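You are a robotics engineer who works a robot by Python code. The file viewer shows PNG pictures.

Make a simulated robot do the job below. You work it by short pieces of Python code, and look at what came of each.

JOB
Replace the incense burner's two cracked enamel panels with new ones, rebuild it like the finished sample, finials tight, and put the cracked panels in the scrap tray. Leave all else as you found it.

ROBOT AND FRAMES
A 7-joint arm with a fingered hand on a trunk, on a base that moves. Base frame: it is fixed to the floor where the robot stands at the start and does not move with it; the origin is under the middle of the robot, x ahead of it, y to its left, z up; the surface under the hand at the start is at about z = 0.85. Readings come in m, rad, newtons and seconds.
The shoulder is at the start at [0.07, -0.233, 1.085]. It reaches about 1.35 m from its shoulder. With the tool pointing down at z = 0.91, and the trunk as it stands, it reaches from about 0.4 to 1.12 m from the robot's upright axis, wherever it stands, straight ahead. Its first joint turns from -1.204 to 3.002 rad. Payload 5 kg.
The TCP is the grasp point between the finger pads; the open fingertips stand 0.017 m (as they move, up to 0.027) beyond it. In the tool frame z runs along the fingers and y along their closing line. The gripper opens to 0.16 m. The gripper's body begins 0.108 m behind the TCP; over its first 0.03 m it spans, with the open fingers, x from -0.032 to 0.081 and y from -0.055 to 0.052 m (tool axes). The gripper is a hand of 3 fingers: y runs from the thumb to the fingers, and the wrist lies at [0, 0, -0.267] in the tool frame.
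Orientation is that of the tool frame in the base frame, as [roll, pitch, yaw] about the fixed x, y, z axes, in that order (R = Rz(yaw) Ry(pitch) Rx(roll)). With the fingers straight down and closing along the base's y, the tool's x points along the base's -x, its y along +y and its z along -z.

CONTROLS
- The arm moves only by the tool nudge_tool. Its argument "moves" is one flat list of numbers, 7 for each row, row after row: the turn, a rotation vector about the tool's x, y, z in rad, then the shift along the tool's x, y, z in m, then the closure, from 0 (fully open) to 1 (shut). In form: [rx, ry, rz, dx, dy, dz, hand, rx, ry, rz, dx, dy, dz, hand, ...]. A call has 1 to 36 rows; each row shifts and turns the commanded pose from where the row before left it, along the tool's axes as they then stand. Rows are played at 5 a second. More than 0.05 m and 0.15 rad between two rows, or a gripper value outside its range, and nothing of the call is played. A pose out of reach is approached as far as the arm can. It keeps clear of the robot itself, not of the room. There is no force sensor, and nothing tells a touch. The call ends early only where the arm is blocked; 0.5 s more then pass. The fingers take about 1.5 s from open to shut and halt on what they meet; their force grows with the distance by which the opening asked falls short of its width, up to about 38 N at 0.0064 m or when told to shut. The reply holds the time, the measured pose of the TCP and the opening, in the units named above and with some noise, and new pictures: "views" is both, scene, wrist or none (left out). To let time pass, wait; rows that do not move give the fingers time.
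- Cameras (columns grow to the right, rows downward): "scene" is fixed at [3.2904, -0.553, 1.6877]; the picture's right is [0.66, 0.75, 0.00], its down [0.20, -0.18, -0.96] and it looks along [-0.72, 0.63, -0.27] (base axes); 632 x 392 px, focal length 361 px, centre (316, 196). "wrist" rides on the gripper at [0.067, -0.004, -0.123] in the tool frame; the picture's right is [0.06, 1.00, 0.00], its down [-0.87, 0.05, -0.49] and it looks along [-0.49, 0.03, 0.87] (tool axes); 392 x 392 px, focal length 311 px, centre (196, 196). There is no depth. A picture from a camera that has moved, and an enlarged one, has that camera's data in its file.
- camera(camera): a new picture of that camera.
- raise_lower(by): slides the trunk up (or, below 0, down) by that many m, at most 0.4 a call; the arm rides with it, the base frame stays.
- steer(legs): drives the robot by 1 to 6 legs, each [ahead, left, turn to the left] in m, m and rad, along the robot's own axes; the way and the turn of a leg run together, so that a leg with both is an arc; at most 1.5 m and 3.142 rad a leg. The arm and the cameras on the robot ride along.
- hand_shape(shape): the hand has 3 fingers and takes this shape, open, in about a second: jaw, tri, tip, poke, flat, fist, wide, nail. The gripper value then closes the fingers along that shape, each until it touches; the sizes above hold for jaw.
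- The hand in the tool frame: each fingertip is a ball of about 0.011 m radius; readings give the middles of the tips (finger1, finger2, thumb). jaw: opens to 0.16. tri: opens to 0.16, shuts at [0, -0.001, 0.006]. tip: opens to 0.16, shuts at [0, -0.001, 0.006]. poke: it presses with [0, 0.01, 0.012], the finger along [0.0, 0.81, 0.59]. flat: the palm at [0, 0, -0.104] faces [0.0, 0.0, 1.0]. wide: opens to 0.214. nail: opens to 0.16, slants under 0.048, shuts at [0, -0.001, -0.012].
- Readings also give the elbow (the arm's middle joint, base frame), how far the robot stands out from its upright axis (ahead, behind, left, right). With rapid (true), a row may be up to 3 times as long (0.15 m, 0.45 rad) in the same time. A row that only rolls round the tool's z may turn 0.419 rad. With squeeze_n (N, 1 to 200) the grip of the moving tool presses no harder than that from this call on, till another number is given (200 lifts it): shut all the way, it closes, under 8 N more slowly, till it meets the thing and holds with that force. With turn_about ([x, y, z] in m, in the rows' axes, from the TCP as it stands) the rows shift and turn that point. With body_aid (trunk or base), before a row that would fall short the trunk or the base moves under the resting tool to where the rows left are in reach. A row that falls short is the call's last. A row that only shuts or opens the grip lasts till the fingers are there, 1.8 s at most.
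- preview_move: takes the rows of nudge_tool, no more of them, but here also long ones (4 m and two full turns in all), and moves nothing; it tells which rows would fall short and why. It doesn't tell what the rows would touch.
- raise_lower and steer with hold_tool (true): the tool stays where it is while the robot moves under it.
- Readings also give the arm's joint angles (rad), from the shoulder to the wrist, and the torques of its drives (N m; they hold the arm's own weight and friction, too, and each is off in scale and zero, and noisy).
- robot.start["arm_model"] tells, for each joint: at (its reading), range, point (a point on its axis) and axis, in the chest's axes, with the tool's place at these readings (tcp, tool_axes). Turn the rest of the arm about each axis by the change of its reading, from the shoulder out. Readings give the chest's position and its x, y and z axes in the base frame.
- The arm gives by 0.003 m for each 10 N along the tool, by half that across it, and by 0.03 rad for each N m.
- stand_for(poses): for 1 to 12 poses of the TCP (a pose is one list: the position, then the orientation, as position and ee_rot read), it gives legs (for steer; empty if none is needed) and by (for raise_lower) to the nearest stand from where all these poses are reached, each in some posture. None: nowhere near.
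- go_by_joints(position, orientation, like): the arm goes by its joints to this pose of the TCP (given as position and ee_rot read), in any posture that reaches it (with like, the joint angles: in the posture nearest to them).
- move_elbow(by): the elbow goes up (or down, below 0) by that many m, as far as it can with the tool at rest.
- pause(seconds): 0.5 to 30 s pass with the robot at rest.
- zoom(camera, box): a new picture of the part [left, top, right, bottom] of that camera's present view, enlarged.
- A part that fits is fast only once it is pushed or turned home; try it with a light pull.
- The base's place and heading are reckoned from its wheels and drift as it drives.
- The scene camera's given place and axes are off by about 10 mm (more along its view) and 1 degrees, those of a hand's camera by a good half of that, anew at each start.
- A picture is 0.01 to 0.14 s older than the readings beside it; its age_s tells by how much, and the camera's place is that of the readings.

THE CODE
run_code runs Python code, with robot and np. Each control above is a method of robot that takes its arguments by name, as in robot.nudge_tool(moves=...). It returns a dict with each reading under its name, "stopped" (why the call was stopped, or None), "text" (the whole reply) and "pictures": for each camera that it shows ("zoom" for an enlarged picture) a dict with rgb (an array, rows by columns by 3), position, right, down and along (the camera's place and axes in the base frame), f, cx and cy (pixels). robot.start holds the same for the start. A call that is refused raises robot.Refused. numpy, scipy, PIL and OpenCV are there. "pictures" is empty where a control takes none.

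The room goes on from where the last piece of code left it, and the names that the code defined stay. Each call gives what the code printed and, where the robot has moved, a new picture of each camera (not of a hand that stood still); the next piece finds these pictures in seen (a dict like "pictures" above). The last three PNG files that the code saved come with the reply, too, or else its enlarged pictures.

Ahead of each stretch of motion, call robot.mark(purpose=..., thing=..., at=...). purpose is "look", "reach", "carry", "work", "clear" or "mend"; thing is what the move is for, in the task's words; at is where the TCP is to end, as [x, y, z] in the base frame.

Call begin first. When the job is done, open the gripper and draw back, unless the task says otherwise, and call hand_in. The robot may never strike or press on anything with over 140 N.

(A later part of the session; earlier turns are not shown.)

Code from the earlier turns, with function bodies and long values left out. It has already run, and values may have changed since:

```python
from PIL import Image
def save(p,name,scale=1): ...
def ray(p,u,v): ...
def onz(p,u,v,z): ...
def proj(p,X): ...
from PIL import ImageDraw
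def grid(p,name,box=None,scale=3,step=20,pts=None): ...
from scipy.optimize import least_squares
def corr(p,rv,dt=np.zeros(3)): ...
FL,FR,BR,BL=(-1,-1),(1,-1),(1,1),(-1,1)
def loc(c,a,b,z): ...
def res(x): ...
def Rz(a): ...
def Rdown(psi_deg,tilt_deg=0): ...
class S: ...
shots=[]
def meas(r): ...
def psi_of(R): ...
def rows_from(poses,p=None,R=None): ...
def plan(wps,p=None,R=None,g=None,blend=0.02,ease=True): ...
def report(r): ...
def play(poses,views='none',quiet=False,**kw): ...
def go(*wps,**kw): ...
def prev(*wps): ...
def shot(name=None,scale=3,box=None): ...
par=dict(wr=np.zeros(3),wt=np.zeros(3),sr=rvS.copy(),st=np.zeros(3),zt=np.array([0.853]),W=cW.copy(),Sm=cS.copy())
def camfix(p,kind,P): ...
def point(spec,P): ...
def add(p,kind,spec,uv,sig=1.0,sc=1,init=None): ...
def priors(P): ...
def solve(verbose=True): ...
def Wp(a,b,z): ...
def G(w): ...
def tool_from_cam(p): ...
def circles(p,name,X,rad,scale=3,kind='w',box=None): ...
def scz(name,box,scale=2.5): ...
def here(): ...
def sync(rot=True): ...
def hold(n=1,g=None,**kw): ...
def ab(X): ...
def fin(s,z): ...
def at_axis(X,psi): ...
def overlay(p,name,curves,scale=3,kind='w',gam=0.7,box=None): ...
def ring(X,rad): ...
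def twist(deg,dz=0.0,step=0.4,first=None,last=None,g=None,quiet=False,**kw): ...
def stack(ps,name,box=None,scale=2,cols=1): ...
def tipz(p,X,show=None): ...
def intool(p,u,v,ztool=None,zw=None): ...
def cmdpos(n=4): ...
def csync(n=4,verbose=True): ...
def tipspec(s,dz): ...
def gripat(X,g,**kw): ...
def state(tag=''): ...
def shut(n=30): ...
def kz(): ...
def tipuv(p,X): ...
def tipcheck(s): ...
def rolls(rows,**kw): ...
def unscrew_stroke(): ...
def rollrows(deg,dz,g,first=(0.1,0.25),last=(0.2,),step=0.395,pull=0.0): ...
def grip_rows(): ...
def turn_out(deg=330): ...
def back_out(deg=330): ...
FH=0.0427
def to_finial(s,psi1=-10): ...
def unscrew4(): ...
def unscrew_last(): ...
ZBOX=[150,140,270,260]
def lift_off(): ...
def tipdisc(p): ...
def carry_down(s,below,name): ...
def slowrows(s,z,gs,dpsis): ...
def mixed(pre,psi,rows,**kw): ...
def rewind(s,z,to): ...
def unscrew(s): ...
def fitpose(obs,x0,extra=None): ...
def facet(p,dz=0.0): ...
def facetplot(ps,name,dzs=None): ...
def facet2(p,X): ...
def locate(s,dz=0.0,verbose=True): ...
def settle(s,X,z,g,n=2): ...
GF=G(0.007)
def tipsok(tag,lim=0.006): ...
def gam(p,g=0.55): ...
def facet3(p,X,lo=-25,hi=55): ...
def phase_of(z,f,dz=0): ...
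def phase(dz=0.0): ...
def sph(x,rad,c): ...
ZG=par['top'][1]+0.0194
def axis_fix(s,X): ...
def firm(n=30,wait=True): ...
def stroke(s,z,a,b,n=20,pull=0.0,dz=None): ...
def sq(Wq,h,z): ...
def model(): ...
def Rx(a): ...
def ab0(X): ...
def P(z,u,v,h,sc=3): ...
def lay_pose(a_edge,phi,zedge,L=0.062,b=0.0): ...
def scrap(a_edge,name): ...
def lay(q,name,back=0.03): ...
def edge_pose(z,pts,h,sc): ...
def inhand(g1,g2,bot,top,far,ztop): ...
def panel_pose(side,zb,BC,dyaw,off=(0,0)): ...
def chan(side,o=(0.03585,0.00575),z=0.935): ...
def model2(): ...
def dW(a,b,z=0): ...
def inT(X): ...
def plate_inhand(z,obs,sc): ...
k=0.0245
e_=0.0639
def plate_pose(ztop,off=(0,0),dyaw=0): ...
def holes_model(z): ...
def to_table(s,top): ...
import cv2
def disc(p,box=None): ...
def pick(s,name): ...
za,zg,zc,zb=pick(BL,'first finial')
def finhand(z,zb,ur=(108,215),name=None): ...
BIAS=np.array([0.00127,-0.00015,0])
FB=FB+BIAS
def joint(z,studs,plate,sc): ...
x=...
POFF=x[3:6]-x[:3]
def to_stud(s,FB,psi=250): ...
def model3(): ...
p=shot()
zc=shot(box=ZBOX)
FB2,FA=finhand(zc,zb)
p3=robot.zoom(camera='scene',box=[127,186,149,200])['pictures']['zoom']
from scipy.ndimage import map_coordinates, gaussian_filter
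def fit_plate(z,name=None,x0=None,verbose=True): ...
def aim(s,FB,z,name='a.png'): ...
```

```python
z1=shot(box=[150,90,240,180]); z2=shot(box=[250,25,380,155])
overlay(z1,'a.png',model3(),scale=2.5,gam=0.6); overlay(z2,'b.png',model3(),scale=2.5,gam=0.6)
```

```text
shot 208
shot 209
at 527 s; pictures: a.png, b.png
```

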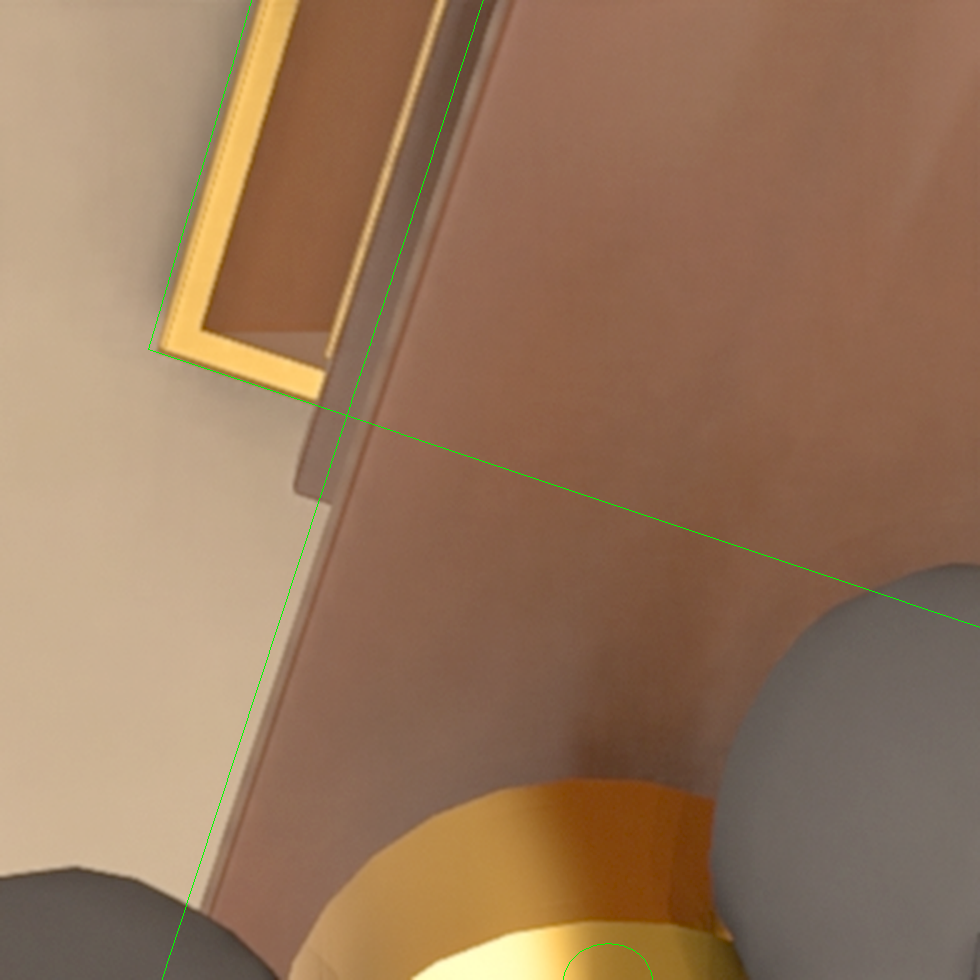

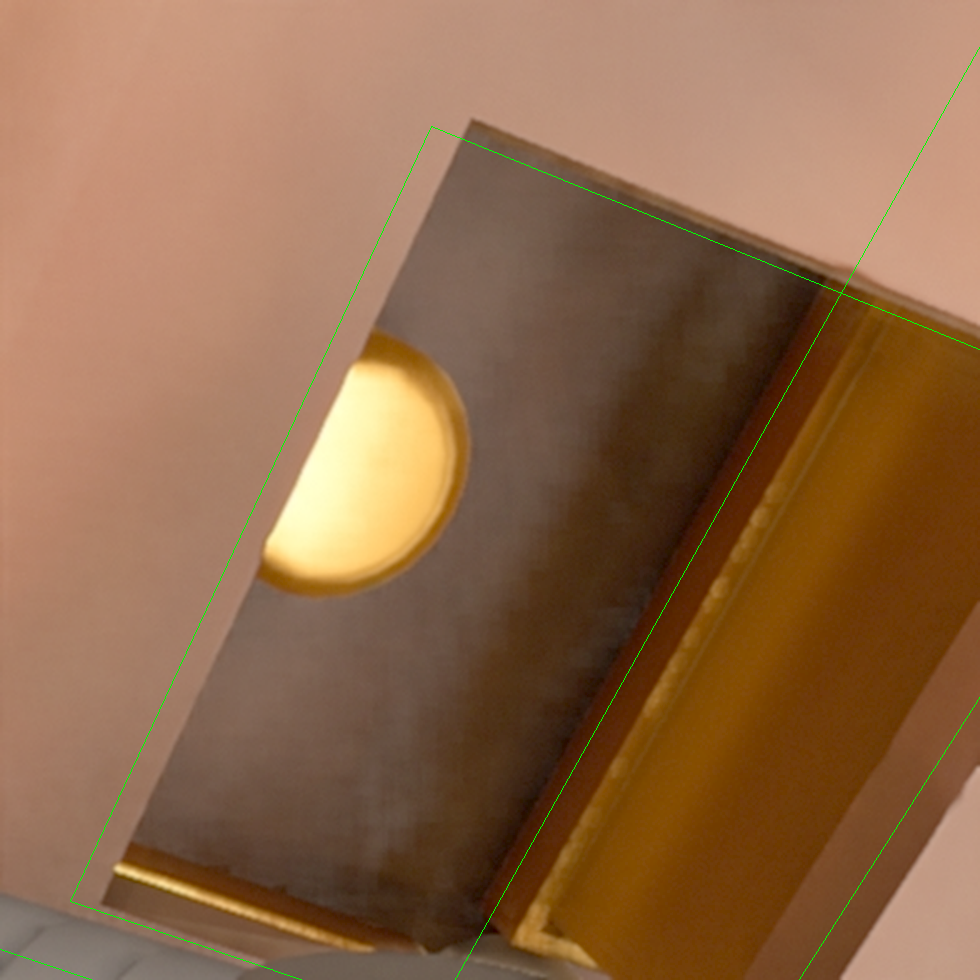

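```python
def fit_lines(items,sc):
    """items: (picture,(u,v),'a'|'b',value): that pixel lies on the plate-top line a=value or b=value"""
    def f(x):
        r=[]
        for z,(u,v),ax,val in items:
            X=onz(camfix(z,'w',par),u/sc,v/sc,1.0072-x[2]); d=X[:2]-x[:2]; cs,sn=np.cos(par['W'][2]),np.sin(par['W'][2])
            r.append(((cs*d[0]+sn*d[1]) if ax=='a' else (-sn*d[0]+cs*d[1]))-val)
        return np.array(r+[x[2]*0.15])*1000
    o=least_squares(f,[*par['W'][:2],0],x_scale=0.001); print('res',o.fun.round(2),'dz',(o.x[2]*1000).round(1),'vs model',((o.x[:2]-par['W'][:2]-POFF[:2])*1000).round(2))
    return np.array([o.x[0]-POFF[0],o.x[1]-POFF[1],par['W'][2]])
z1,z2=shots[208],shots[209]
x=fit_lines([(z1,(506,0),'b',0.0639),(z1,(212,915),'b',0.0639),(z2,(471,119),'a',k),(z2,(471,119),'b',k),(z2,(103,903),'a',-k),(z2,(103,903),'b',k),(z2,(980,765),'b',-k),(z2,(980,330),'a',k)],2.5)
tp,tR=tool_from_cam(z1); e=loc(x,-0.0462,0.0462,1.0215)-(tp+tR@(FB2+BIAS)); print(e*1000,e[:2]@[0.225,0.974]*1000)
```

```text
res [ 0.38 -0.04 -0.03 -0.04  0.2  -0.23 -0.06 -0.17 -0.32] dz -2.1 vs model [1.52 0.12]
[ 2.47030621 -0.55338776 -5.2719823 ] 0.01681921863162412
at 527 s; pictures: none, as the robot has not moved
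```

```python
c=camfix(p3,'s',par); u,v,n=tipdisc(shots[207]); tipw=tp+tR@intool(shots[207],u,v,ztool=zb-FH); st=loc(x,-0.0462,0.0462,1.0215)
a_,b_=proj(c,np.array([tipw,st]))*2; print('model tip-stud px',a_-b_,'seen',np.array([362,197])-[401,408], 'px/mm',np.linalg.norm(np.diff(proj(c,np.array([st,st+[0.000225,0.000974,0]]))*2,axis=0)))
grid(p3,'a.png',box=[150,80,230,245],scale=6,step=10)
```

```text
model tip-stud px [ -34.0398737  -219.83769143] seen [ -39 -211] px/mm 5.286417439415278
at 527 s; pictures: a.png
```

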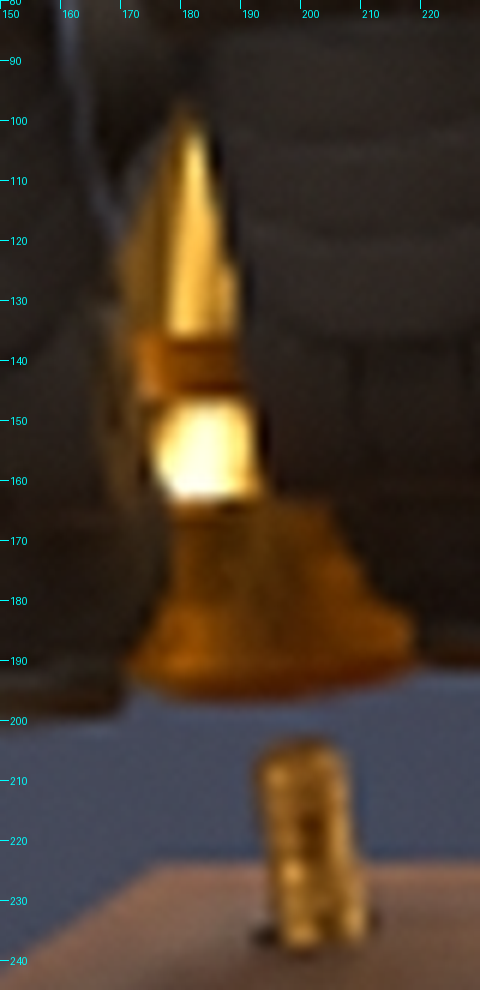

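```python
p0=S.p.copy()
go(dict(p=p0+[0.0024,-0.0001,-0.0028],v=0.0015),quiet=True); state('aimed')
z1=shot(box=[150,90,240,180]); z2=shot(box=[250,25,380,155])
stack([z1,z2],'a.png',scale=2.0,cols=2)
p3=robot.zoom(camera='scene',box=[127,186,149,200])['pictures']['zoom']; grid(p3,'b.png',box=[150,80,230,245],scale=6,step=10)
```

```text
aimed t 527.4 psi 250 act-cmd [-0.5 -0.2  0.8] z 1.0422 w 0.0174 q [2.471, 0.23, -2.121, 1.831, -1.049, 0.763, -2.801] tq [57.72, 3.33, 11.52, -10.54, -0.16, 0.08, 0.24]
shot 210
shot 211
at 527 s; pictures: scene, wrist, a.png, b.png
```

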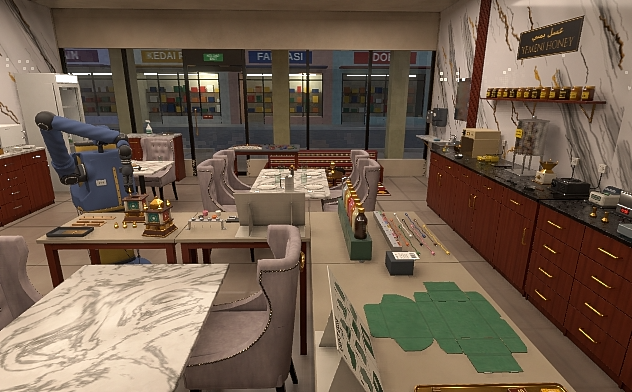

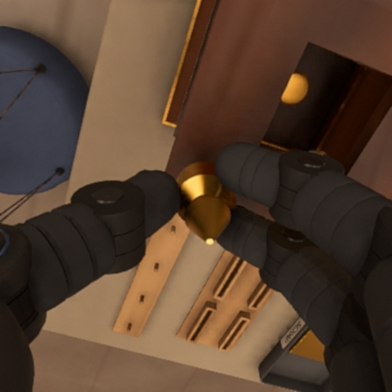

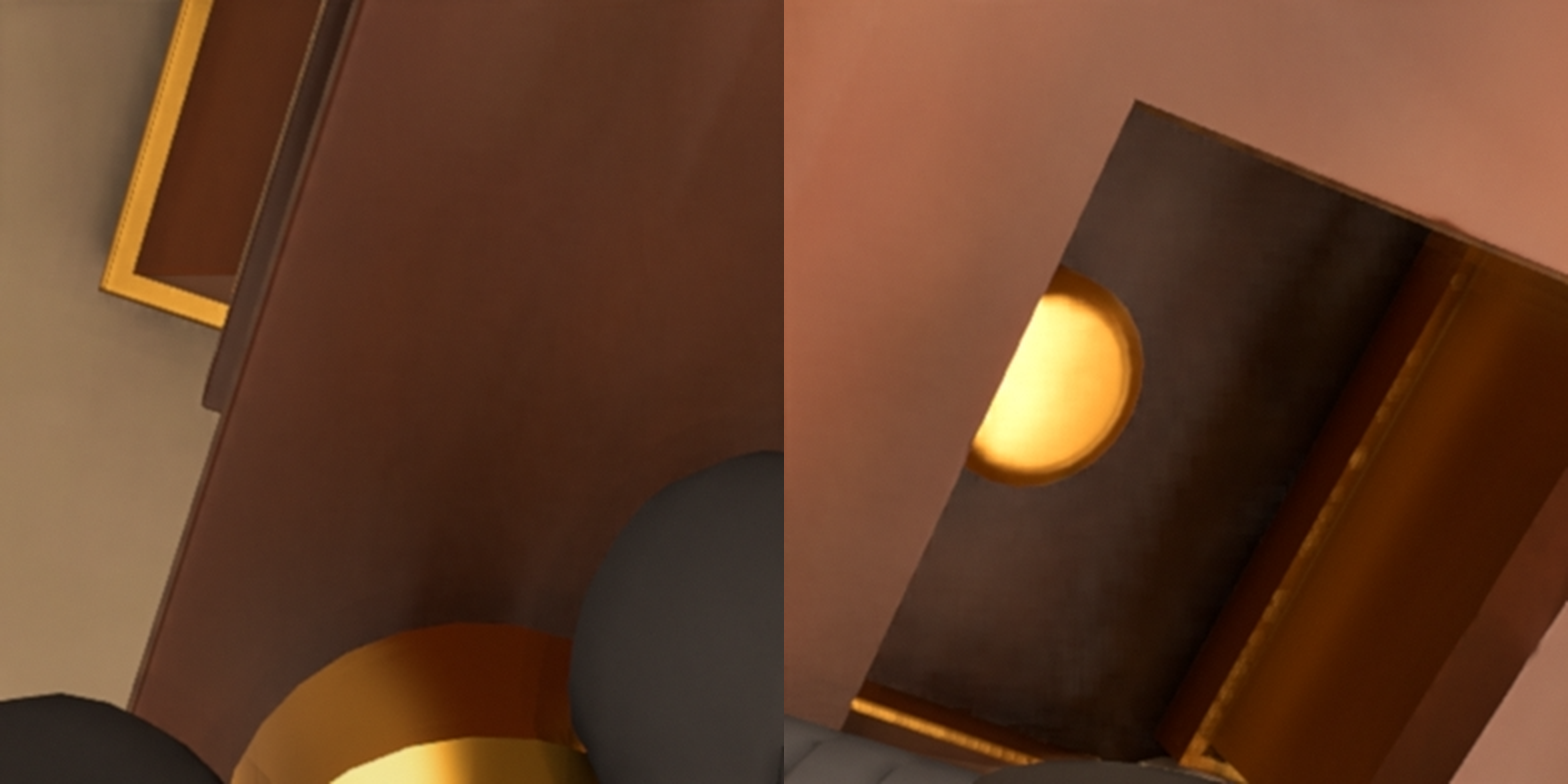

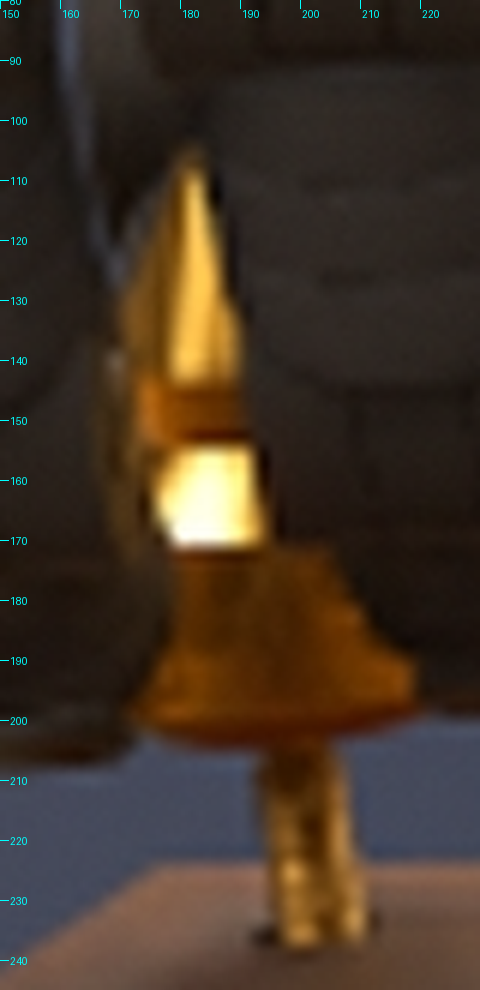

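```python
z1,z2=shots[210],shots[211]
x=fit_lines([(z1,(361,0),'b',0.0639),(z1,(135,712),'b',0.0639),(z2,(352,99),'a',k),(z2,(352,99),'b',k),(z2,(58,730),'a',-k),(z2,(58,730),'b',k),(z2,(784,603),'b',-k),(z2,(784,281),'a',k)],2.0)
tp,tR=tool_from_cam(z1); e=loc(x,-0.0462,0.0462,1.0215)-(tp+tR@(FB2+BIAS)); print(e*1000)
if np.linalg.norm(e[:2])<0.0015:
    robot.mark(purpose='work',thing='first finial (screw on)',at=list(fin(BL,ZG)))
    p0=S.p.copy(); c=np.array([e[0],e[1],0])*0.6
    go(dict(p=p0+c+[0,0,-0.0075],v=0.002),quiet=True); tipsok('on')
    zc=shot(box=ZBOX); print(tipdisc(zc))
    p3=robot.zoom(camera='scene',box=[127,186,149,200])['pictures']['zoom']; grid(p3,'b.png',box=[130,100,260,260],scale=6,step=10)
```

```text
res [ 0.32  0.1  -0.08 -0.04  0.53 -0.12 -0.26 -0.45 -0.2 ] dz -1.3 vs model [ 1.79 -0.33]
[ 0.07557781  0.05240444 -1.96065233]
on t 528.8 psi 250 act-cmd [ 0.2 -0.8  1.8] z 1.0358 w 0.0169 q [2.463, 0.234, -2.122, 1.838, -1.044, 0.75, -2.796] tq [56.72, 4.27, 10.66, -10.51, -0.3, -0.24, 0.2]
   tips [ 0.0173  0.0182 -0.018 ] [0.0052 0.0061 0.004 ]
shot 212
(np.float64(196.21875), np.float64(334.909375), np.int64(320))
at 529 s; pictures: scene, wrist, b.png
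```

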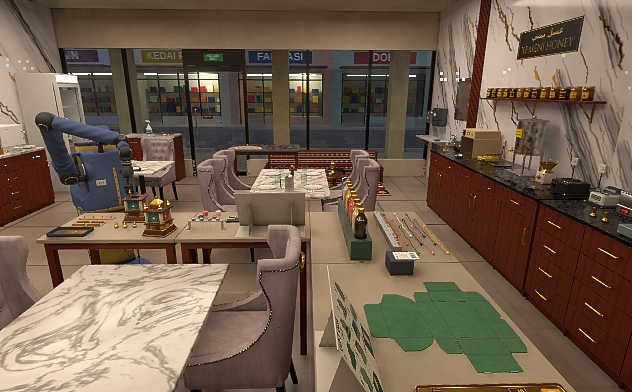

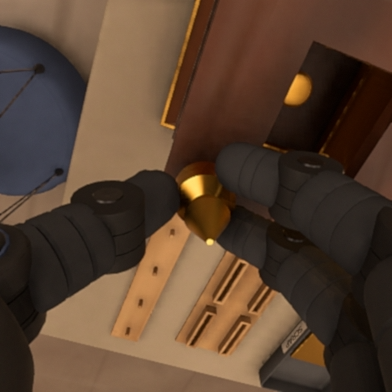

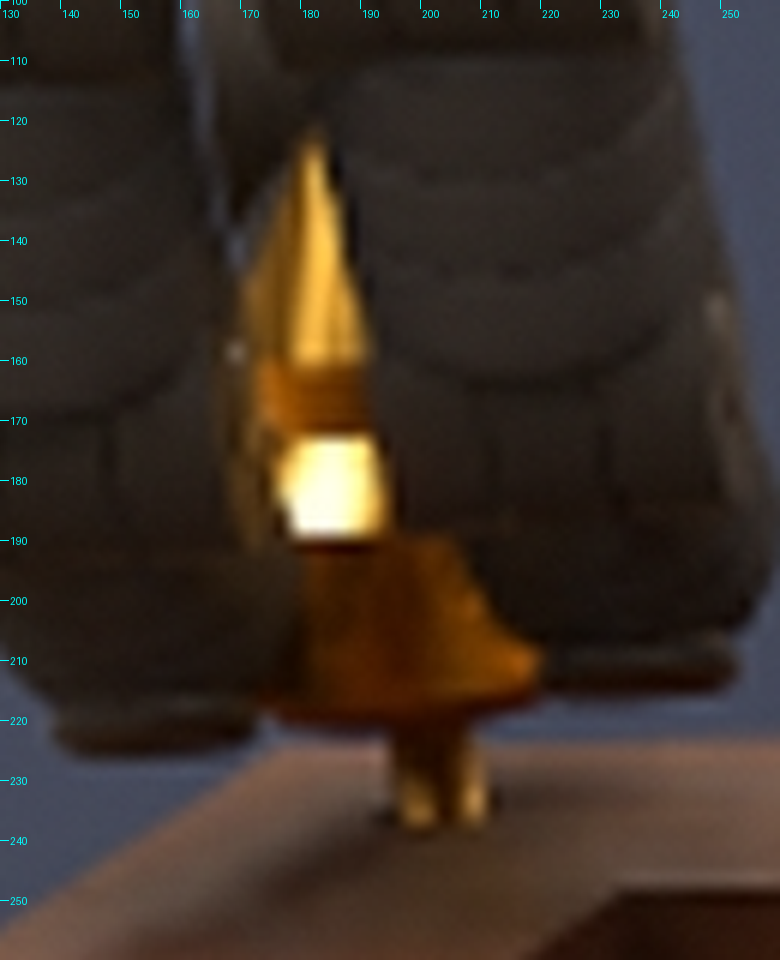

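```python
def side(name='b.png',box=[127,186,149,200],crop=[130,100,260,260]):
    p3=robot.zoom(camera='scene',box=box)['pictures']['zoom']; grid(p3,name,box=crop,scale=6,step=10); return p3
go(dict(p=S.p+[0,0,-0.003],v=0.0015),quiet=True); tipsok('on')
zc=shot(box=ZBOX); print(tipdisc(zc)); p3=side()
```

```text
on t 529.7 psi 250 act-cmd [-0.1 -0.3  0.3] z 1.0312 w 0.0168 q [2.459, 0.232, -2.122, 1.84, -1.044, 0.747, -2.794] tq [56.66, 3.62, 10.98, -10.52, -0.18, -0.36, 0.14]
   tips [ 0.0173  0.0182 -0.018 ] [0.0052 0.0061 0.004 ]
shot 213
(np.float64(194.8613707165109), np.float64(333.1448598130841), np.int64(321))
at 530 s; pictures: scene, wrist, b.png
```

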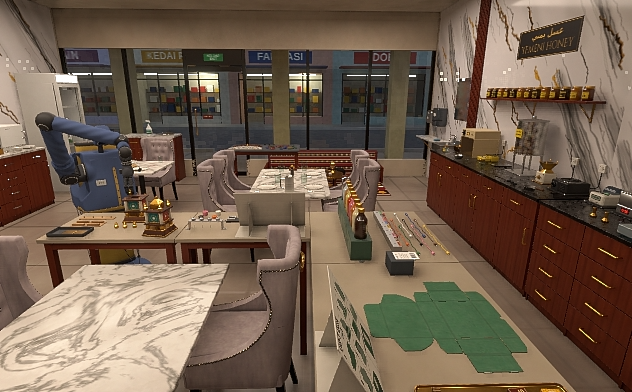

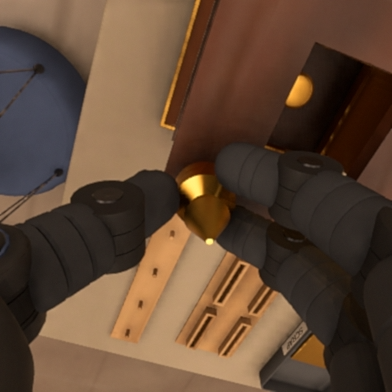

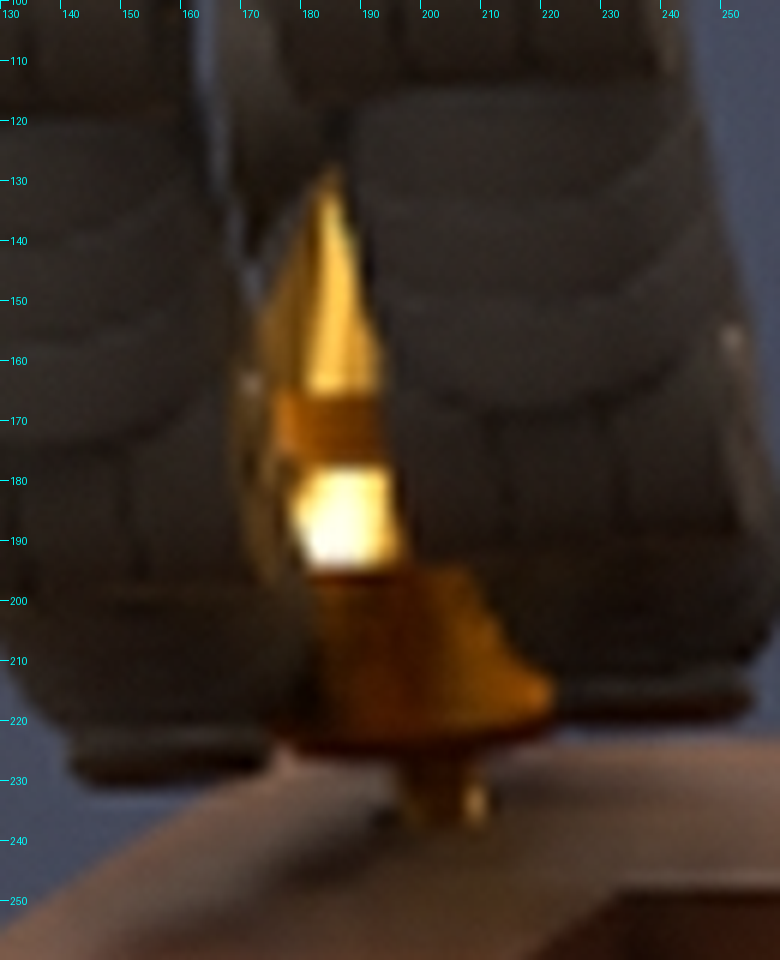

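```python
go(dict(p=S.p+[0,0,-0.004],v=0.0015),quiet=True); tipsok('on')
zc=shot(box=ZBOX); print(tipdisc(zc)); p3=side()
```

```text
on t 530.7 psi 250 act-cmd [0.1 0.7 2.2] z 1.0292 w 0.0166 q [2.456, 0.232, -2.121, 1.843, -1.042, 0.74, -2.791] tq [52.72, 2.54, 9.35, -8.96, -0.29, -0.31, 0.23]
   tips [ 0.0155  0.0182 -0.0192] [0.0054 0.0061 0.0042]
shot 214
(np.float64(179.61515151515152), np.float64(336.1454545454545), np.int64(330))
at 531 s; pictures: scene, wrist, b.png
```

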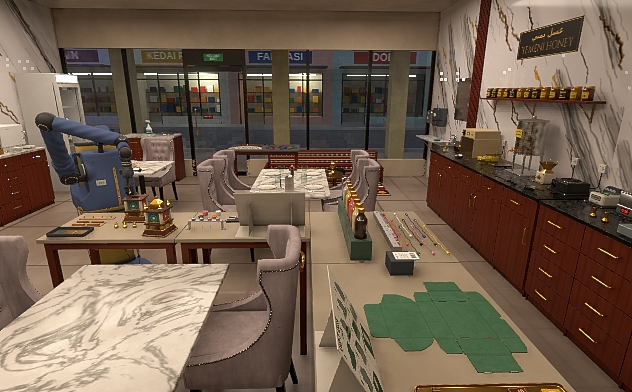

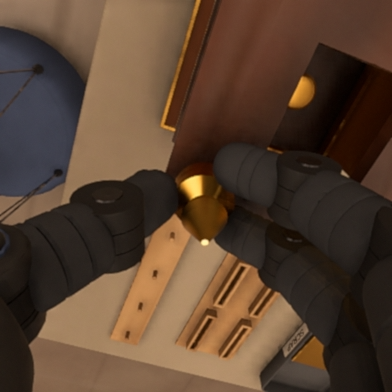

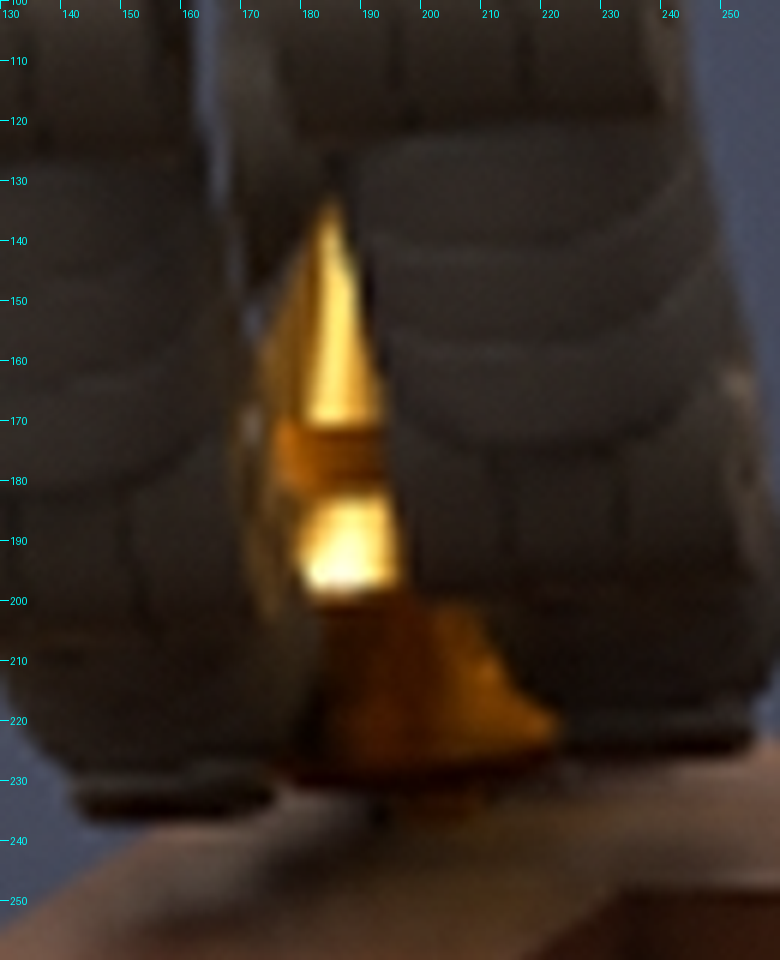

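```python
par['W'][:2]+=[0.0004,0.0005]
csync(2); COFF=np.array([-0.0008,0.0032,0]); print('axis - model',(S.p+S.R@COFF-fin(BL,S.p[2]))*1000)
ph=phase(0.005)
rolls(rollrows(-60,0.0004,GF,first=(0.06,0.14,0.25)),squeeze_n=20); ok=tipsok('190',0.006)
if ok:
    rolls(rollrows(-270,-0.0007,GF),squeeze_n=20); tipsok('-80',0.006)
zc=shot(box=ZBOX); print(tipdisc(zc)); p3=side()
```

```text
csync [-0.1 -0.3  0.1] [0.   0.   0.01] actual-cmd [0.2 1.  2.1]
axis - model [ 1.6847526  -0.57346086  0.        ]
shot 215
shot 216
   facets {'ph': 12.8, 'hand': 69.8, 'rel': 7.3, 'amp': 31, 'fit': 6, 'span': 59}
190 t 532.4 psi 190.0 act-cmd [-0.3  0.4  1. ] z 1.0285 w 0.0169 q [2.374, 0.267, -2.007, 1.824, -1.182, 0.689, -1.796] tq [55.43, 2.57, 11.72, -9.41, -0.18, -0.24, 0.21]
   tips [ 0.0155  0.0184 -0.0184] [0.0054 0.0051 0.0042]
-80 t 535.8 psi -80.0 act-cmd [-1.7  0.6  0.7] z 1.0275 w 0.0179 q [2.297, 0.297, -1.899, 1.819, -1.311, 0.642, 2.885] tq [59.07, 2.66, 12.84, -9.23, -0.28, -0.76, 0.21]
   tips [ 0.0155  0.0184 -0.0184] [0.0054 0.0051 0.0042]
shot 217
(np.float64(245.75), np.float64(385.0), np.int64(272))
at 536 s; pictures: scene, wrist, b.png
```

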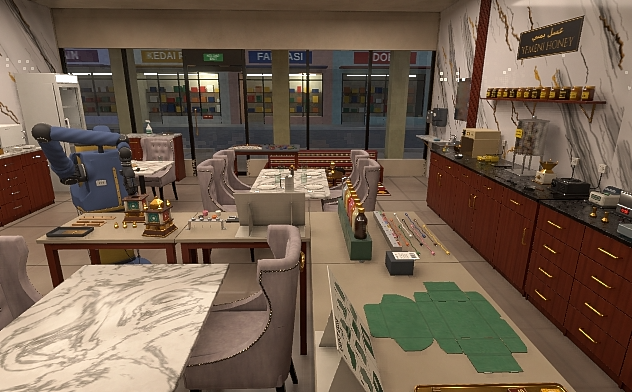

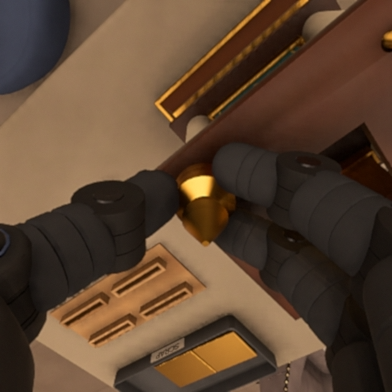

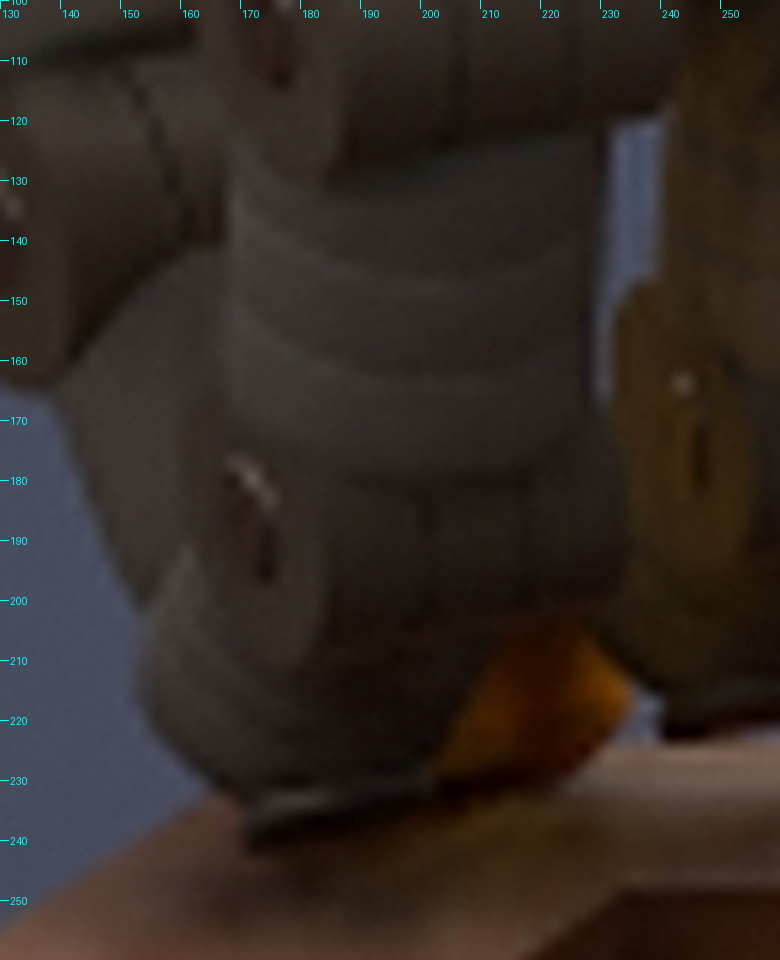

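```python
COFF=np.array([0,0.004,0])
rewind(BL,ZG+0.0028,250); state('back')
def gap_view(s,name='b.png'):
    c=camfix(seen['scene'],'s',par); u,v=proj(c,fin(s,1.025))[0]; box=[int(u)-11,int(v)-7,int(u)+11,int(v)+7]
    p3=robot.zoom(camera='scene',box=box)['pictures']['zoom']; cc=camfix(p3,'s',par); u,v=proj(cc,fin(s,1.027))[0]
    cv=[[fin(s,1.0072+FH+d)+np.array([0.225,0.974,0])*w for w in (-0.008,-0.004)] for d in (0,0.002,0.004,0.006)]+[ring(fin(s,1.0072),0.0132)]
    overlay(p3,name,cv,scale=5,kind='s',gam=0.6,box=[int(u)-90,int(v)-85,int(u)+90,int(v)+85]); return p3
p3=gap_view(BL); X=locate(BL,0.004)
```

```text
back t 540.2 psi 250.0 act-cmd [ 0.4 -0.   0.2] z 1.0296 w 0.0355 q [2.709, 0.031, -2.519, 1.89, -0.426, 0.86, -2.56] tq [48.65, 10.0, 4.65, -11.77, -0.24, 0.22, 0.36]
shot 218
finial - model mm [ 1.7 -0.3] in tool [  0.2   5.3 -24.2] 343
at 540 s; pictures: scene, wrist, b.png
```

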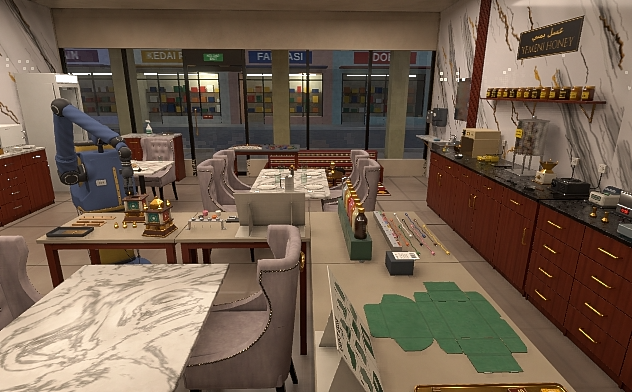

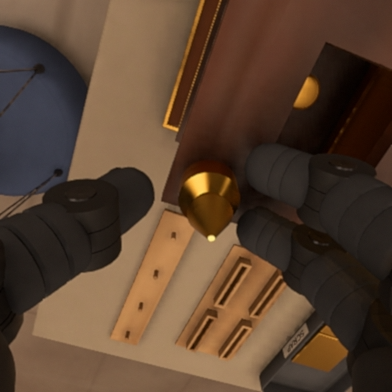

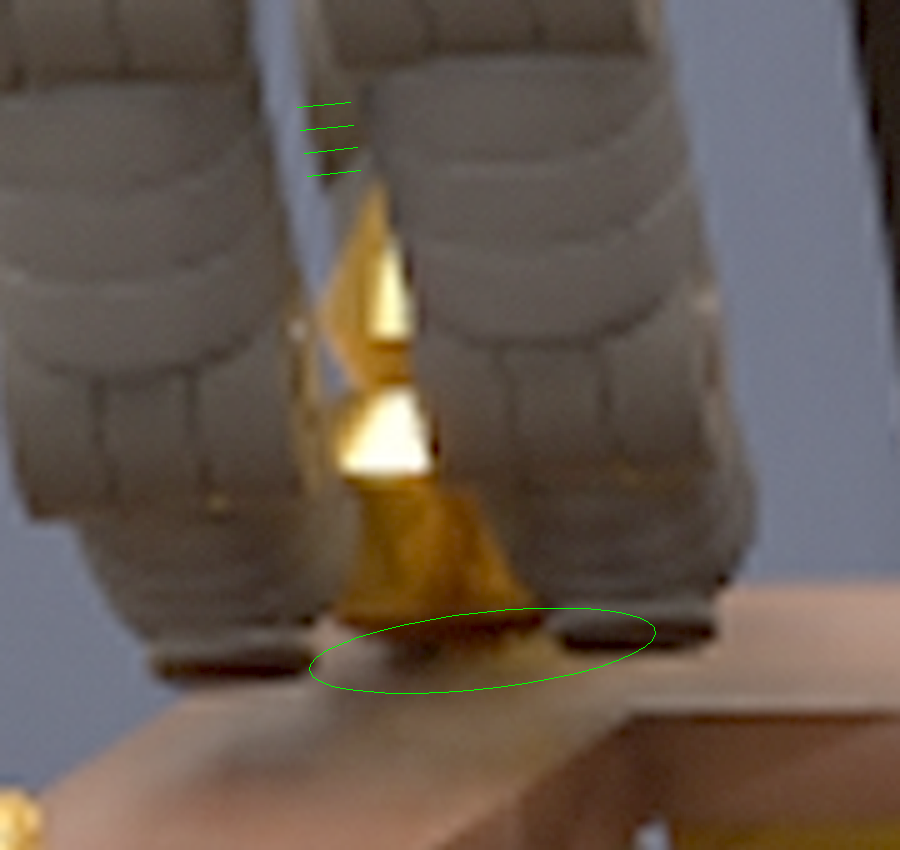

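```python
def turn_cw(to,n=20):
    rolls([(-0.004,0,GF)]*3,squeeze_n=n)
    if not tipsok('  grip',0.006): raise RuntimeError('grip')
    d=to-S.psi; rolls(rollrows(d,d/360*0.001,GF),squeeze_n=n)
    if not tipsok('  end',0.007): raise RuntimeError('grip end')
turn_cw(-80)
rewind(BL,ZG+0.0018,250); turn_cw(-80)
rewind(BL,ZG+0.0010,250); state('back')
p3=gap_view(BL); X=locate(BL,0.002)
```

```text
grip t 541.3 psi 249.312 act-cmd [ 0.2  0.3 -0.5] z 1.029 w 0.015 q [2.674, 0.075, -2.456, 1.887, -0.534, 0.846, -2.588] tq [50.88, 7.41, 6.89, -11.07, 0.02, 0.51, 0.16]
   tips [ 0.0188  0.0198 -0.0172] [0.0058 0.0059 0.0041]
  end t 545.3 psi -80.0 act-cmd [ 0.1  0.1 -1. ] z 1.0275 w 0.0136 q [2.304, 0.298, -1.906, 1.824, -1.299, 0.648, 2.894] tq [59.96, 1.79, 13.32, -9.12, -0.12, -0.26, 0.13]
   tips [ 0.0176  0.0182 -0.0179] [0.0064 0.0056 0.0052]
  grip t 550.8 psi 249.312 act-cmd [ 1.3 -0.8 -0.2] z 1.0283 w 0.0194 q [2.672, 0.073, -2.454, 1.888, -0.541, 0.841, -2.592] tq [53.97, 8.89, 6.7, -11.28, -0.23, 0.8, 0.24]
   tips [ 0.0175  0.0191 -0.0176] [0.0054 0.0061 0.003 ]
  end t 554.6 psi -80.0 act-cmd [ 1.7  0.4 -0.8] z 1.0268 w 0.0167 q [2.299, 0.298, -1.901, 1.826, -1.306, 0.641, 2.899] tq [61.13, -0.17, 14.74, -7.58, 0.25, 1.24, -0.03]
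   tips [ 0.0175  0.0191 -0.0167] [0.0065 0.0061 0.0043]
back t 559.1 psi 250.0 act-cmd [-1.1 -1.8 -0.9] z 1.0267 w 0.0369 q [2.712, 0.026, -2.527, 1.894, -0.412, 0.857, -2.557] tq [49.09, 9.25, 5.0, -11.4, -0.17, 0.14, 0.2]
shot 219
finial - model mm [ 0.6 -1.8] in tool [  0.6   5.6 -25.1] 352
at 559 s; pictures: scene, wrist, b.png
```

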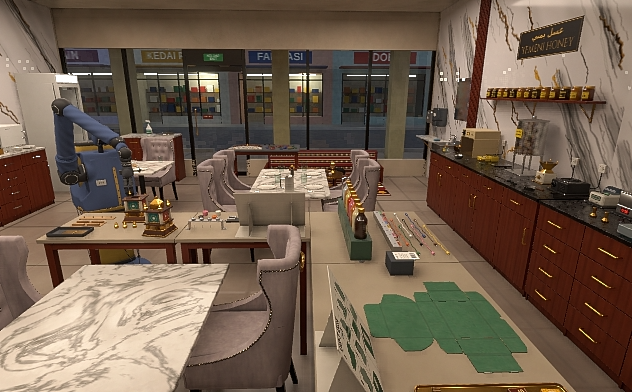

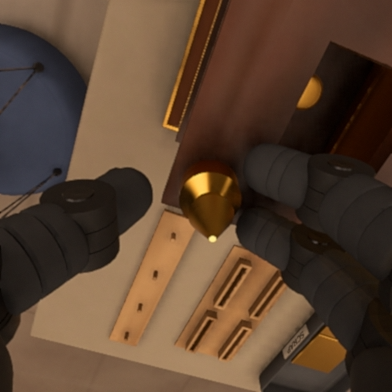

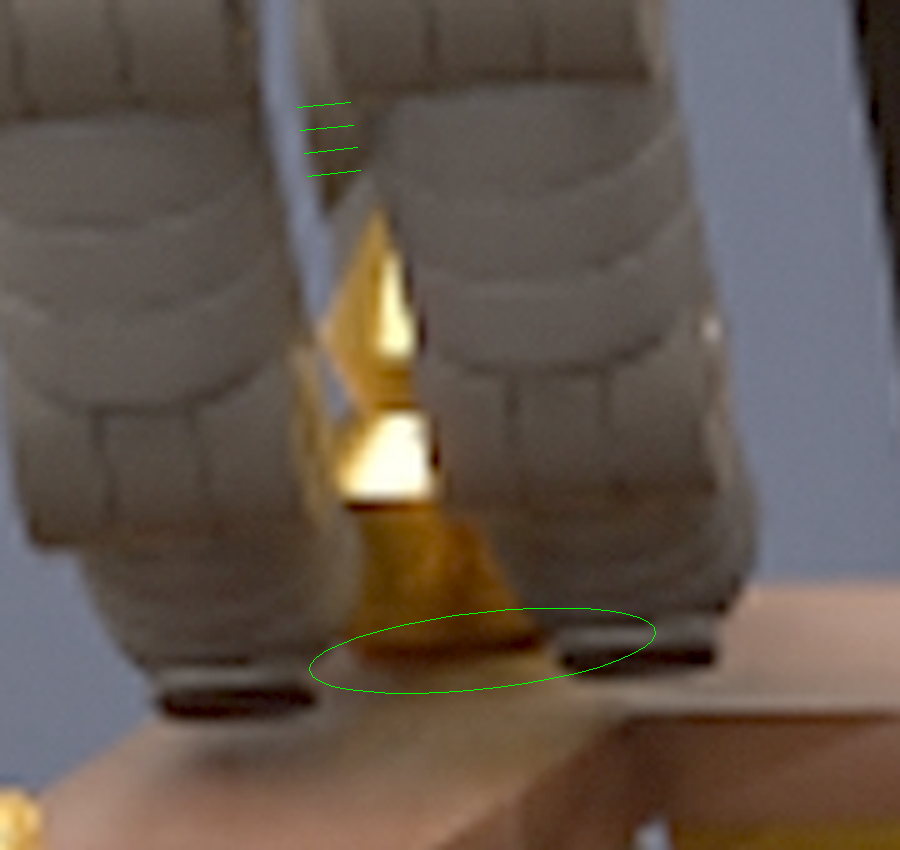

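```python
turn_cw(-80)
rewind(BL,ZG+0.0004,250); state('back')
p3=gap_view(BL); X=locate(BL,0.001)
```

```text
grip t 560.1 psi 249.312 act-cmd [ 0.4 -0.1 -0.1] z 1.0276 w 0.0192 q [2.67, 0.075, -2.454, 1.888, -0.536, 0.84, -2.59] tq [53.59, 8.1, 6.78, -10.81, -0.17, 0.85, 0.2]
   tips [ 0.0194  0.0192 -0.0169] [0.0052 0.0057 0.003 ]
  end t 564.0 psi -80.0 act-cmd [ 1.1  0.5 -0.8] z 1.026 w 0.0168 q [2.279, 0.304, -1.876, 1.822, -1.332, 0.628, 2.894] tq [59.83, -0.29, 15.07, -7.66, 0.29, 1.08, 0.21]
   tips [ 0.0167  0.0192 -0.017 ] [0.006  0.0057 0.0037]
back t 568.4 psi 250.0 act-cmd [-0.8 -0.2  0.4] z 1.0274 w 0.0356 q [2.707, 0.031, -2.52, 1.892, -0.424, 0.859, -2.557] tq [49.78, 9.25, 5.22, -11.82, -0.24, 0.25, 0.18]
shot 220
finial - model mm [ 0.4 -0.2] in tool [  0.4   5.1 -23.4] 329
at 568 s; pictures: scene, wrist, b.png
```

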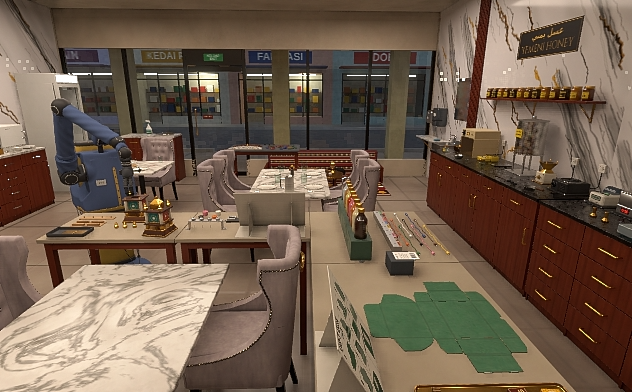

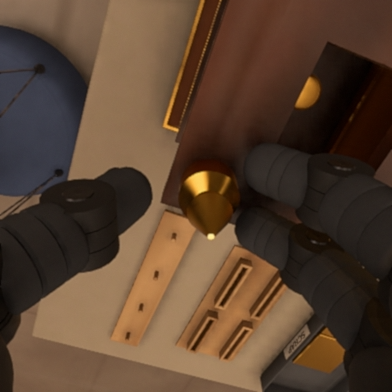

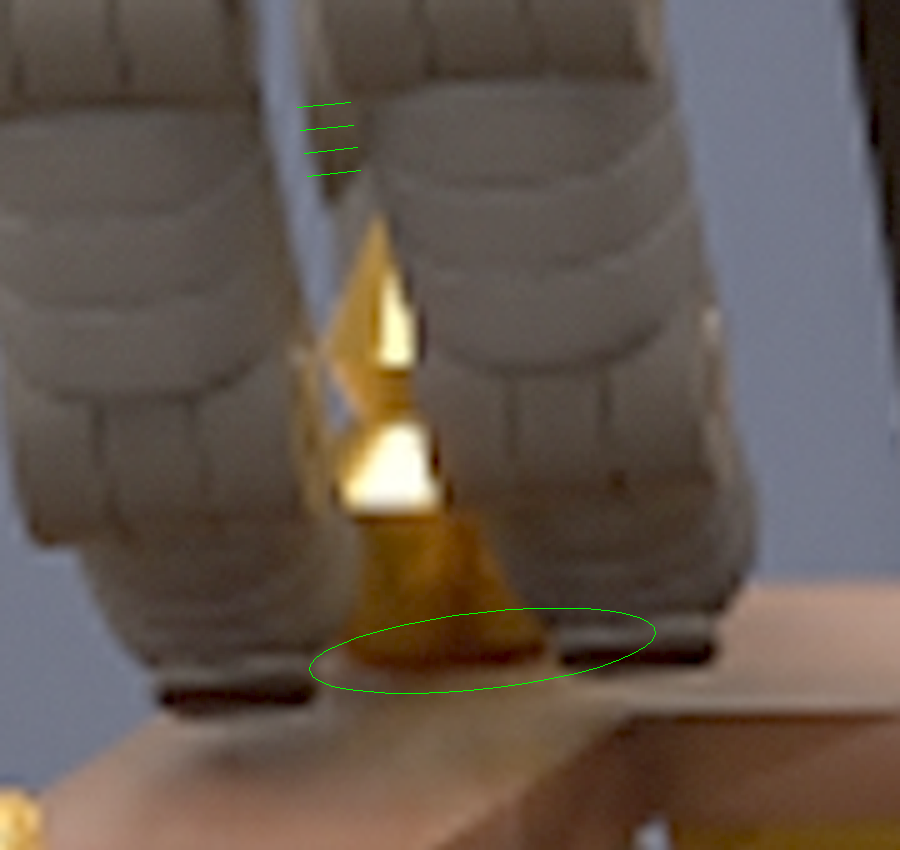

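```python
def q7(): return S.last['joint torques'][6]
def asym(): t=np.array(S.last['fingertips']); return t[0,1]-t[1,1]
def seg(deg,n=30):
    a=np.radians(deg); m=max(2,int(np.ceil(a/0.28))+1); w=np.ones(m); w[0]=w[-1]=0.6; w=w/w.sum()*a
    rolls([(-d,-d/6.283*0.001,GF) for d in w],squeeze_n=n); t=np.array(S.last['fingertips'])
    print('   psi %.0f q7tq %.2f tips'%(S.psi,q7()),t[:,1],'tq',S.last['joint torques'][4:6],'t',S.last['t'])
ok=firm(30); a0=asym(); assert ok
for d in (110,45,45,45,45,38):
    seg(d)
    if q7()>0.37 or abs(asym()-a0)>0.003: break
ph=phase(0.0)
```

```text
grip t 570.2 psi 250.0 act-cmd [ 1.1 -0.5 -0.5] z 1.0266 w 0.0181 q [2.707, 0.03, -2.52, 1.892, -0.426, 0.859, -2.553] tq [51.83, 9.32, 6.43, -11.83, 0.09, 0.71, 0.22]
   tips [ 0.0182  0.0191 -0.0162] [0.0046 0.0065 0.0031]
   psi 140 q7tq 0.11 tips [ 0.0171  0.0183 -0.0166] tq [-0.09, 1.04] t 572.1
   psi 95 q7tq 0.23 tips [ 0.0171  0.0183 -0.0166] tq [-0.12, 1.05] t 573.2
   psi 50 q7tq 0.27 tips [ 0.0171  0.0183 -0.0166] tq [0.25, 0.43] t 574.3
   psi 5 q7tq 0.46 tips [ 0.0171  0.0168 -0.0166] tq [0.31, 0.79] t 575.5
shot 221
shot 222
   facets {'ph': 3.2, 'hand': -174.9, 'rel': 10.9, 'amp': 30, 'fit': 7, 'span': 43}
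at 575 s; pictures: scene, wrist, 1495_zoom.png, 1496_zoom.png
```

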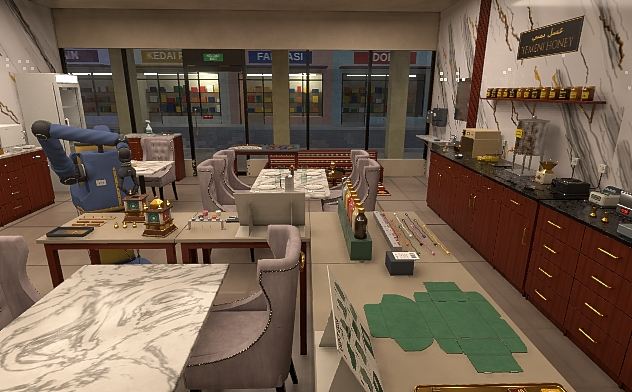

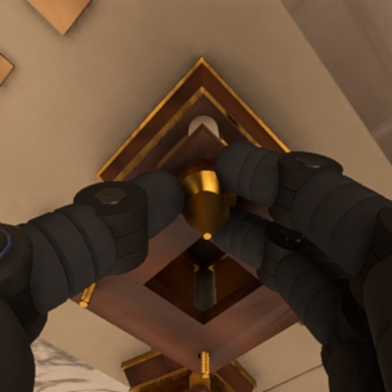

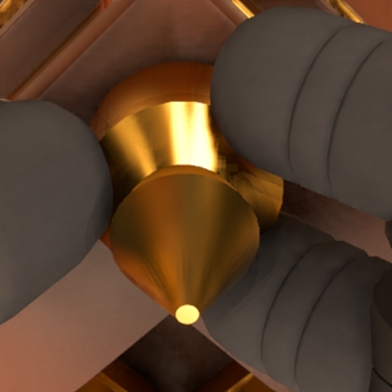

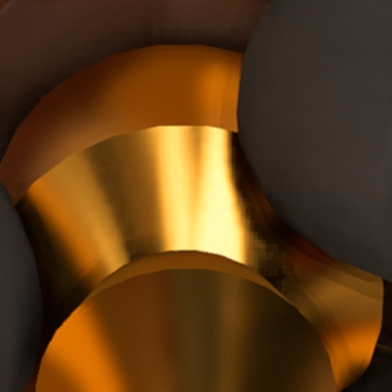

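```python
for i in range(3):
    seg(9); ph=phase(0.0)
    if q7()>0.7 or abs(asym()-a0)>0.0035: break
stack([shots[222],shots[-5],shots[-3],shots[-1]],'a.png',scale=1.5,cols=2)
```

```text
psi -4 q7tq 0.58 tips [ 0.0171  0.0168 -0.0166] tq [0.38, 0.47] t 576.2
shot 223
shot 224
   facets {'ph': 8.8, 'hand': 176.5, 'rel': 12.3, 'amp': 30, 'fit': 9, 'span': 42}
   psi -13 q7tq 0.49 tips [ 0.0171  0.0182 -0.0166] tq [-0.1, 0.86] t 576.8
shot 225
shot 226
   facets {'ph': 1.1, 'hand': 167.6, 'rel': 0.7, 'amp': 25, 'fit': 9, 'span': 43}
   psi -22 q7tq 0.65 tips [ 0.0171  0.0182 -0.0166] tq [-0.11, 0.48] t 577.5
shot 227
shot 228
   facets {'ph': 6.2, 'hand': 158.7, 'rel': 1.7, 'amp': 32, 'fit': 7, 'span': 46}
at 578 s; pictures: scene, wrist, a.png
```

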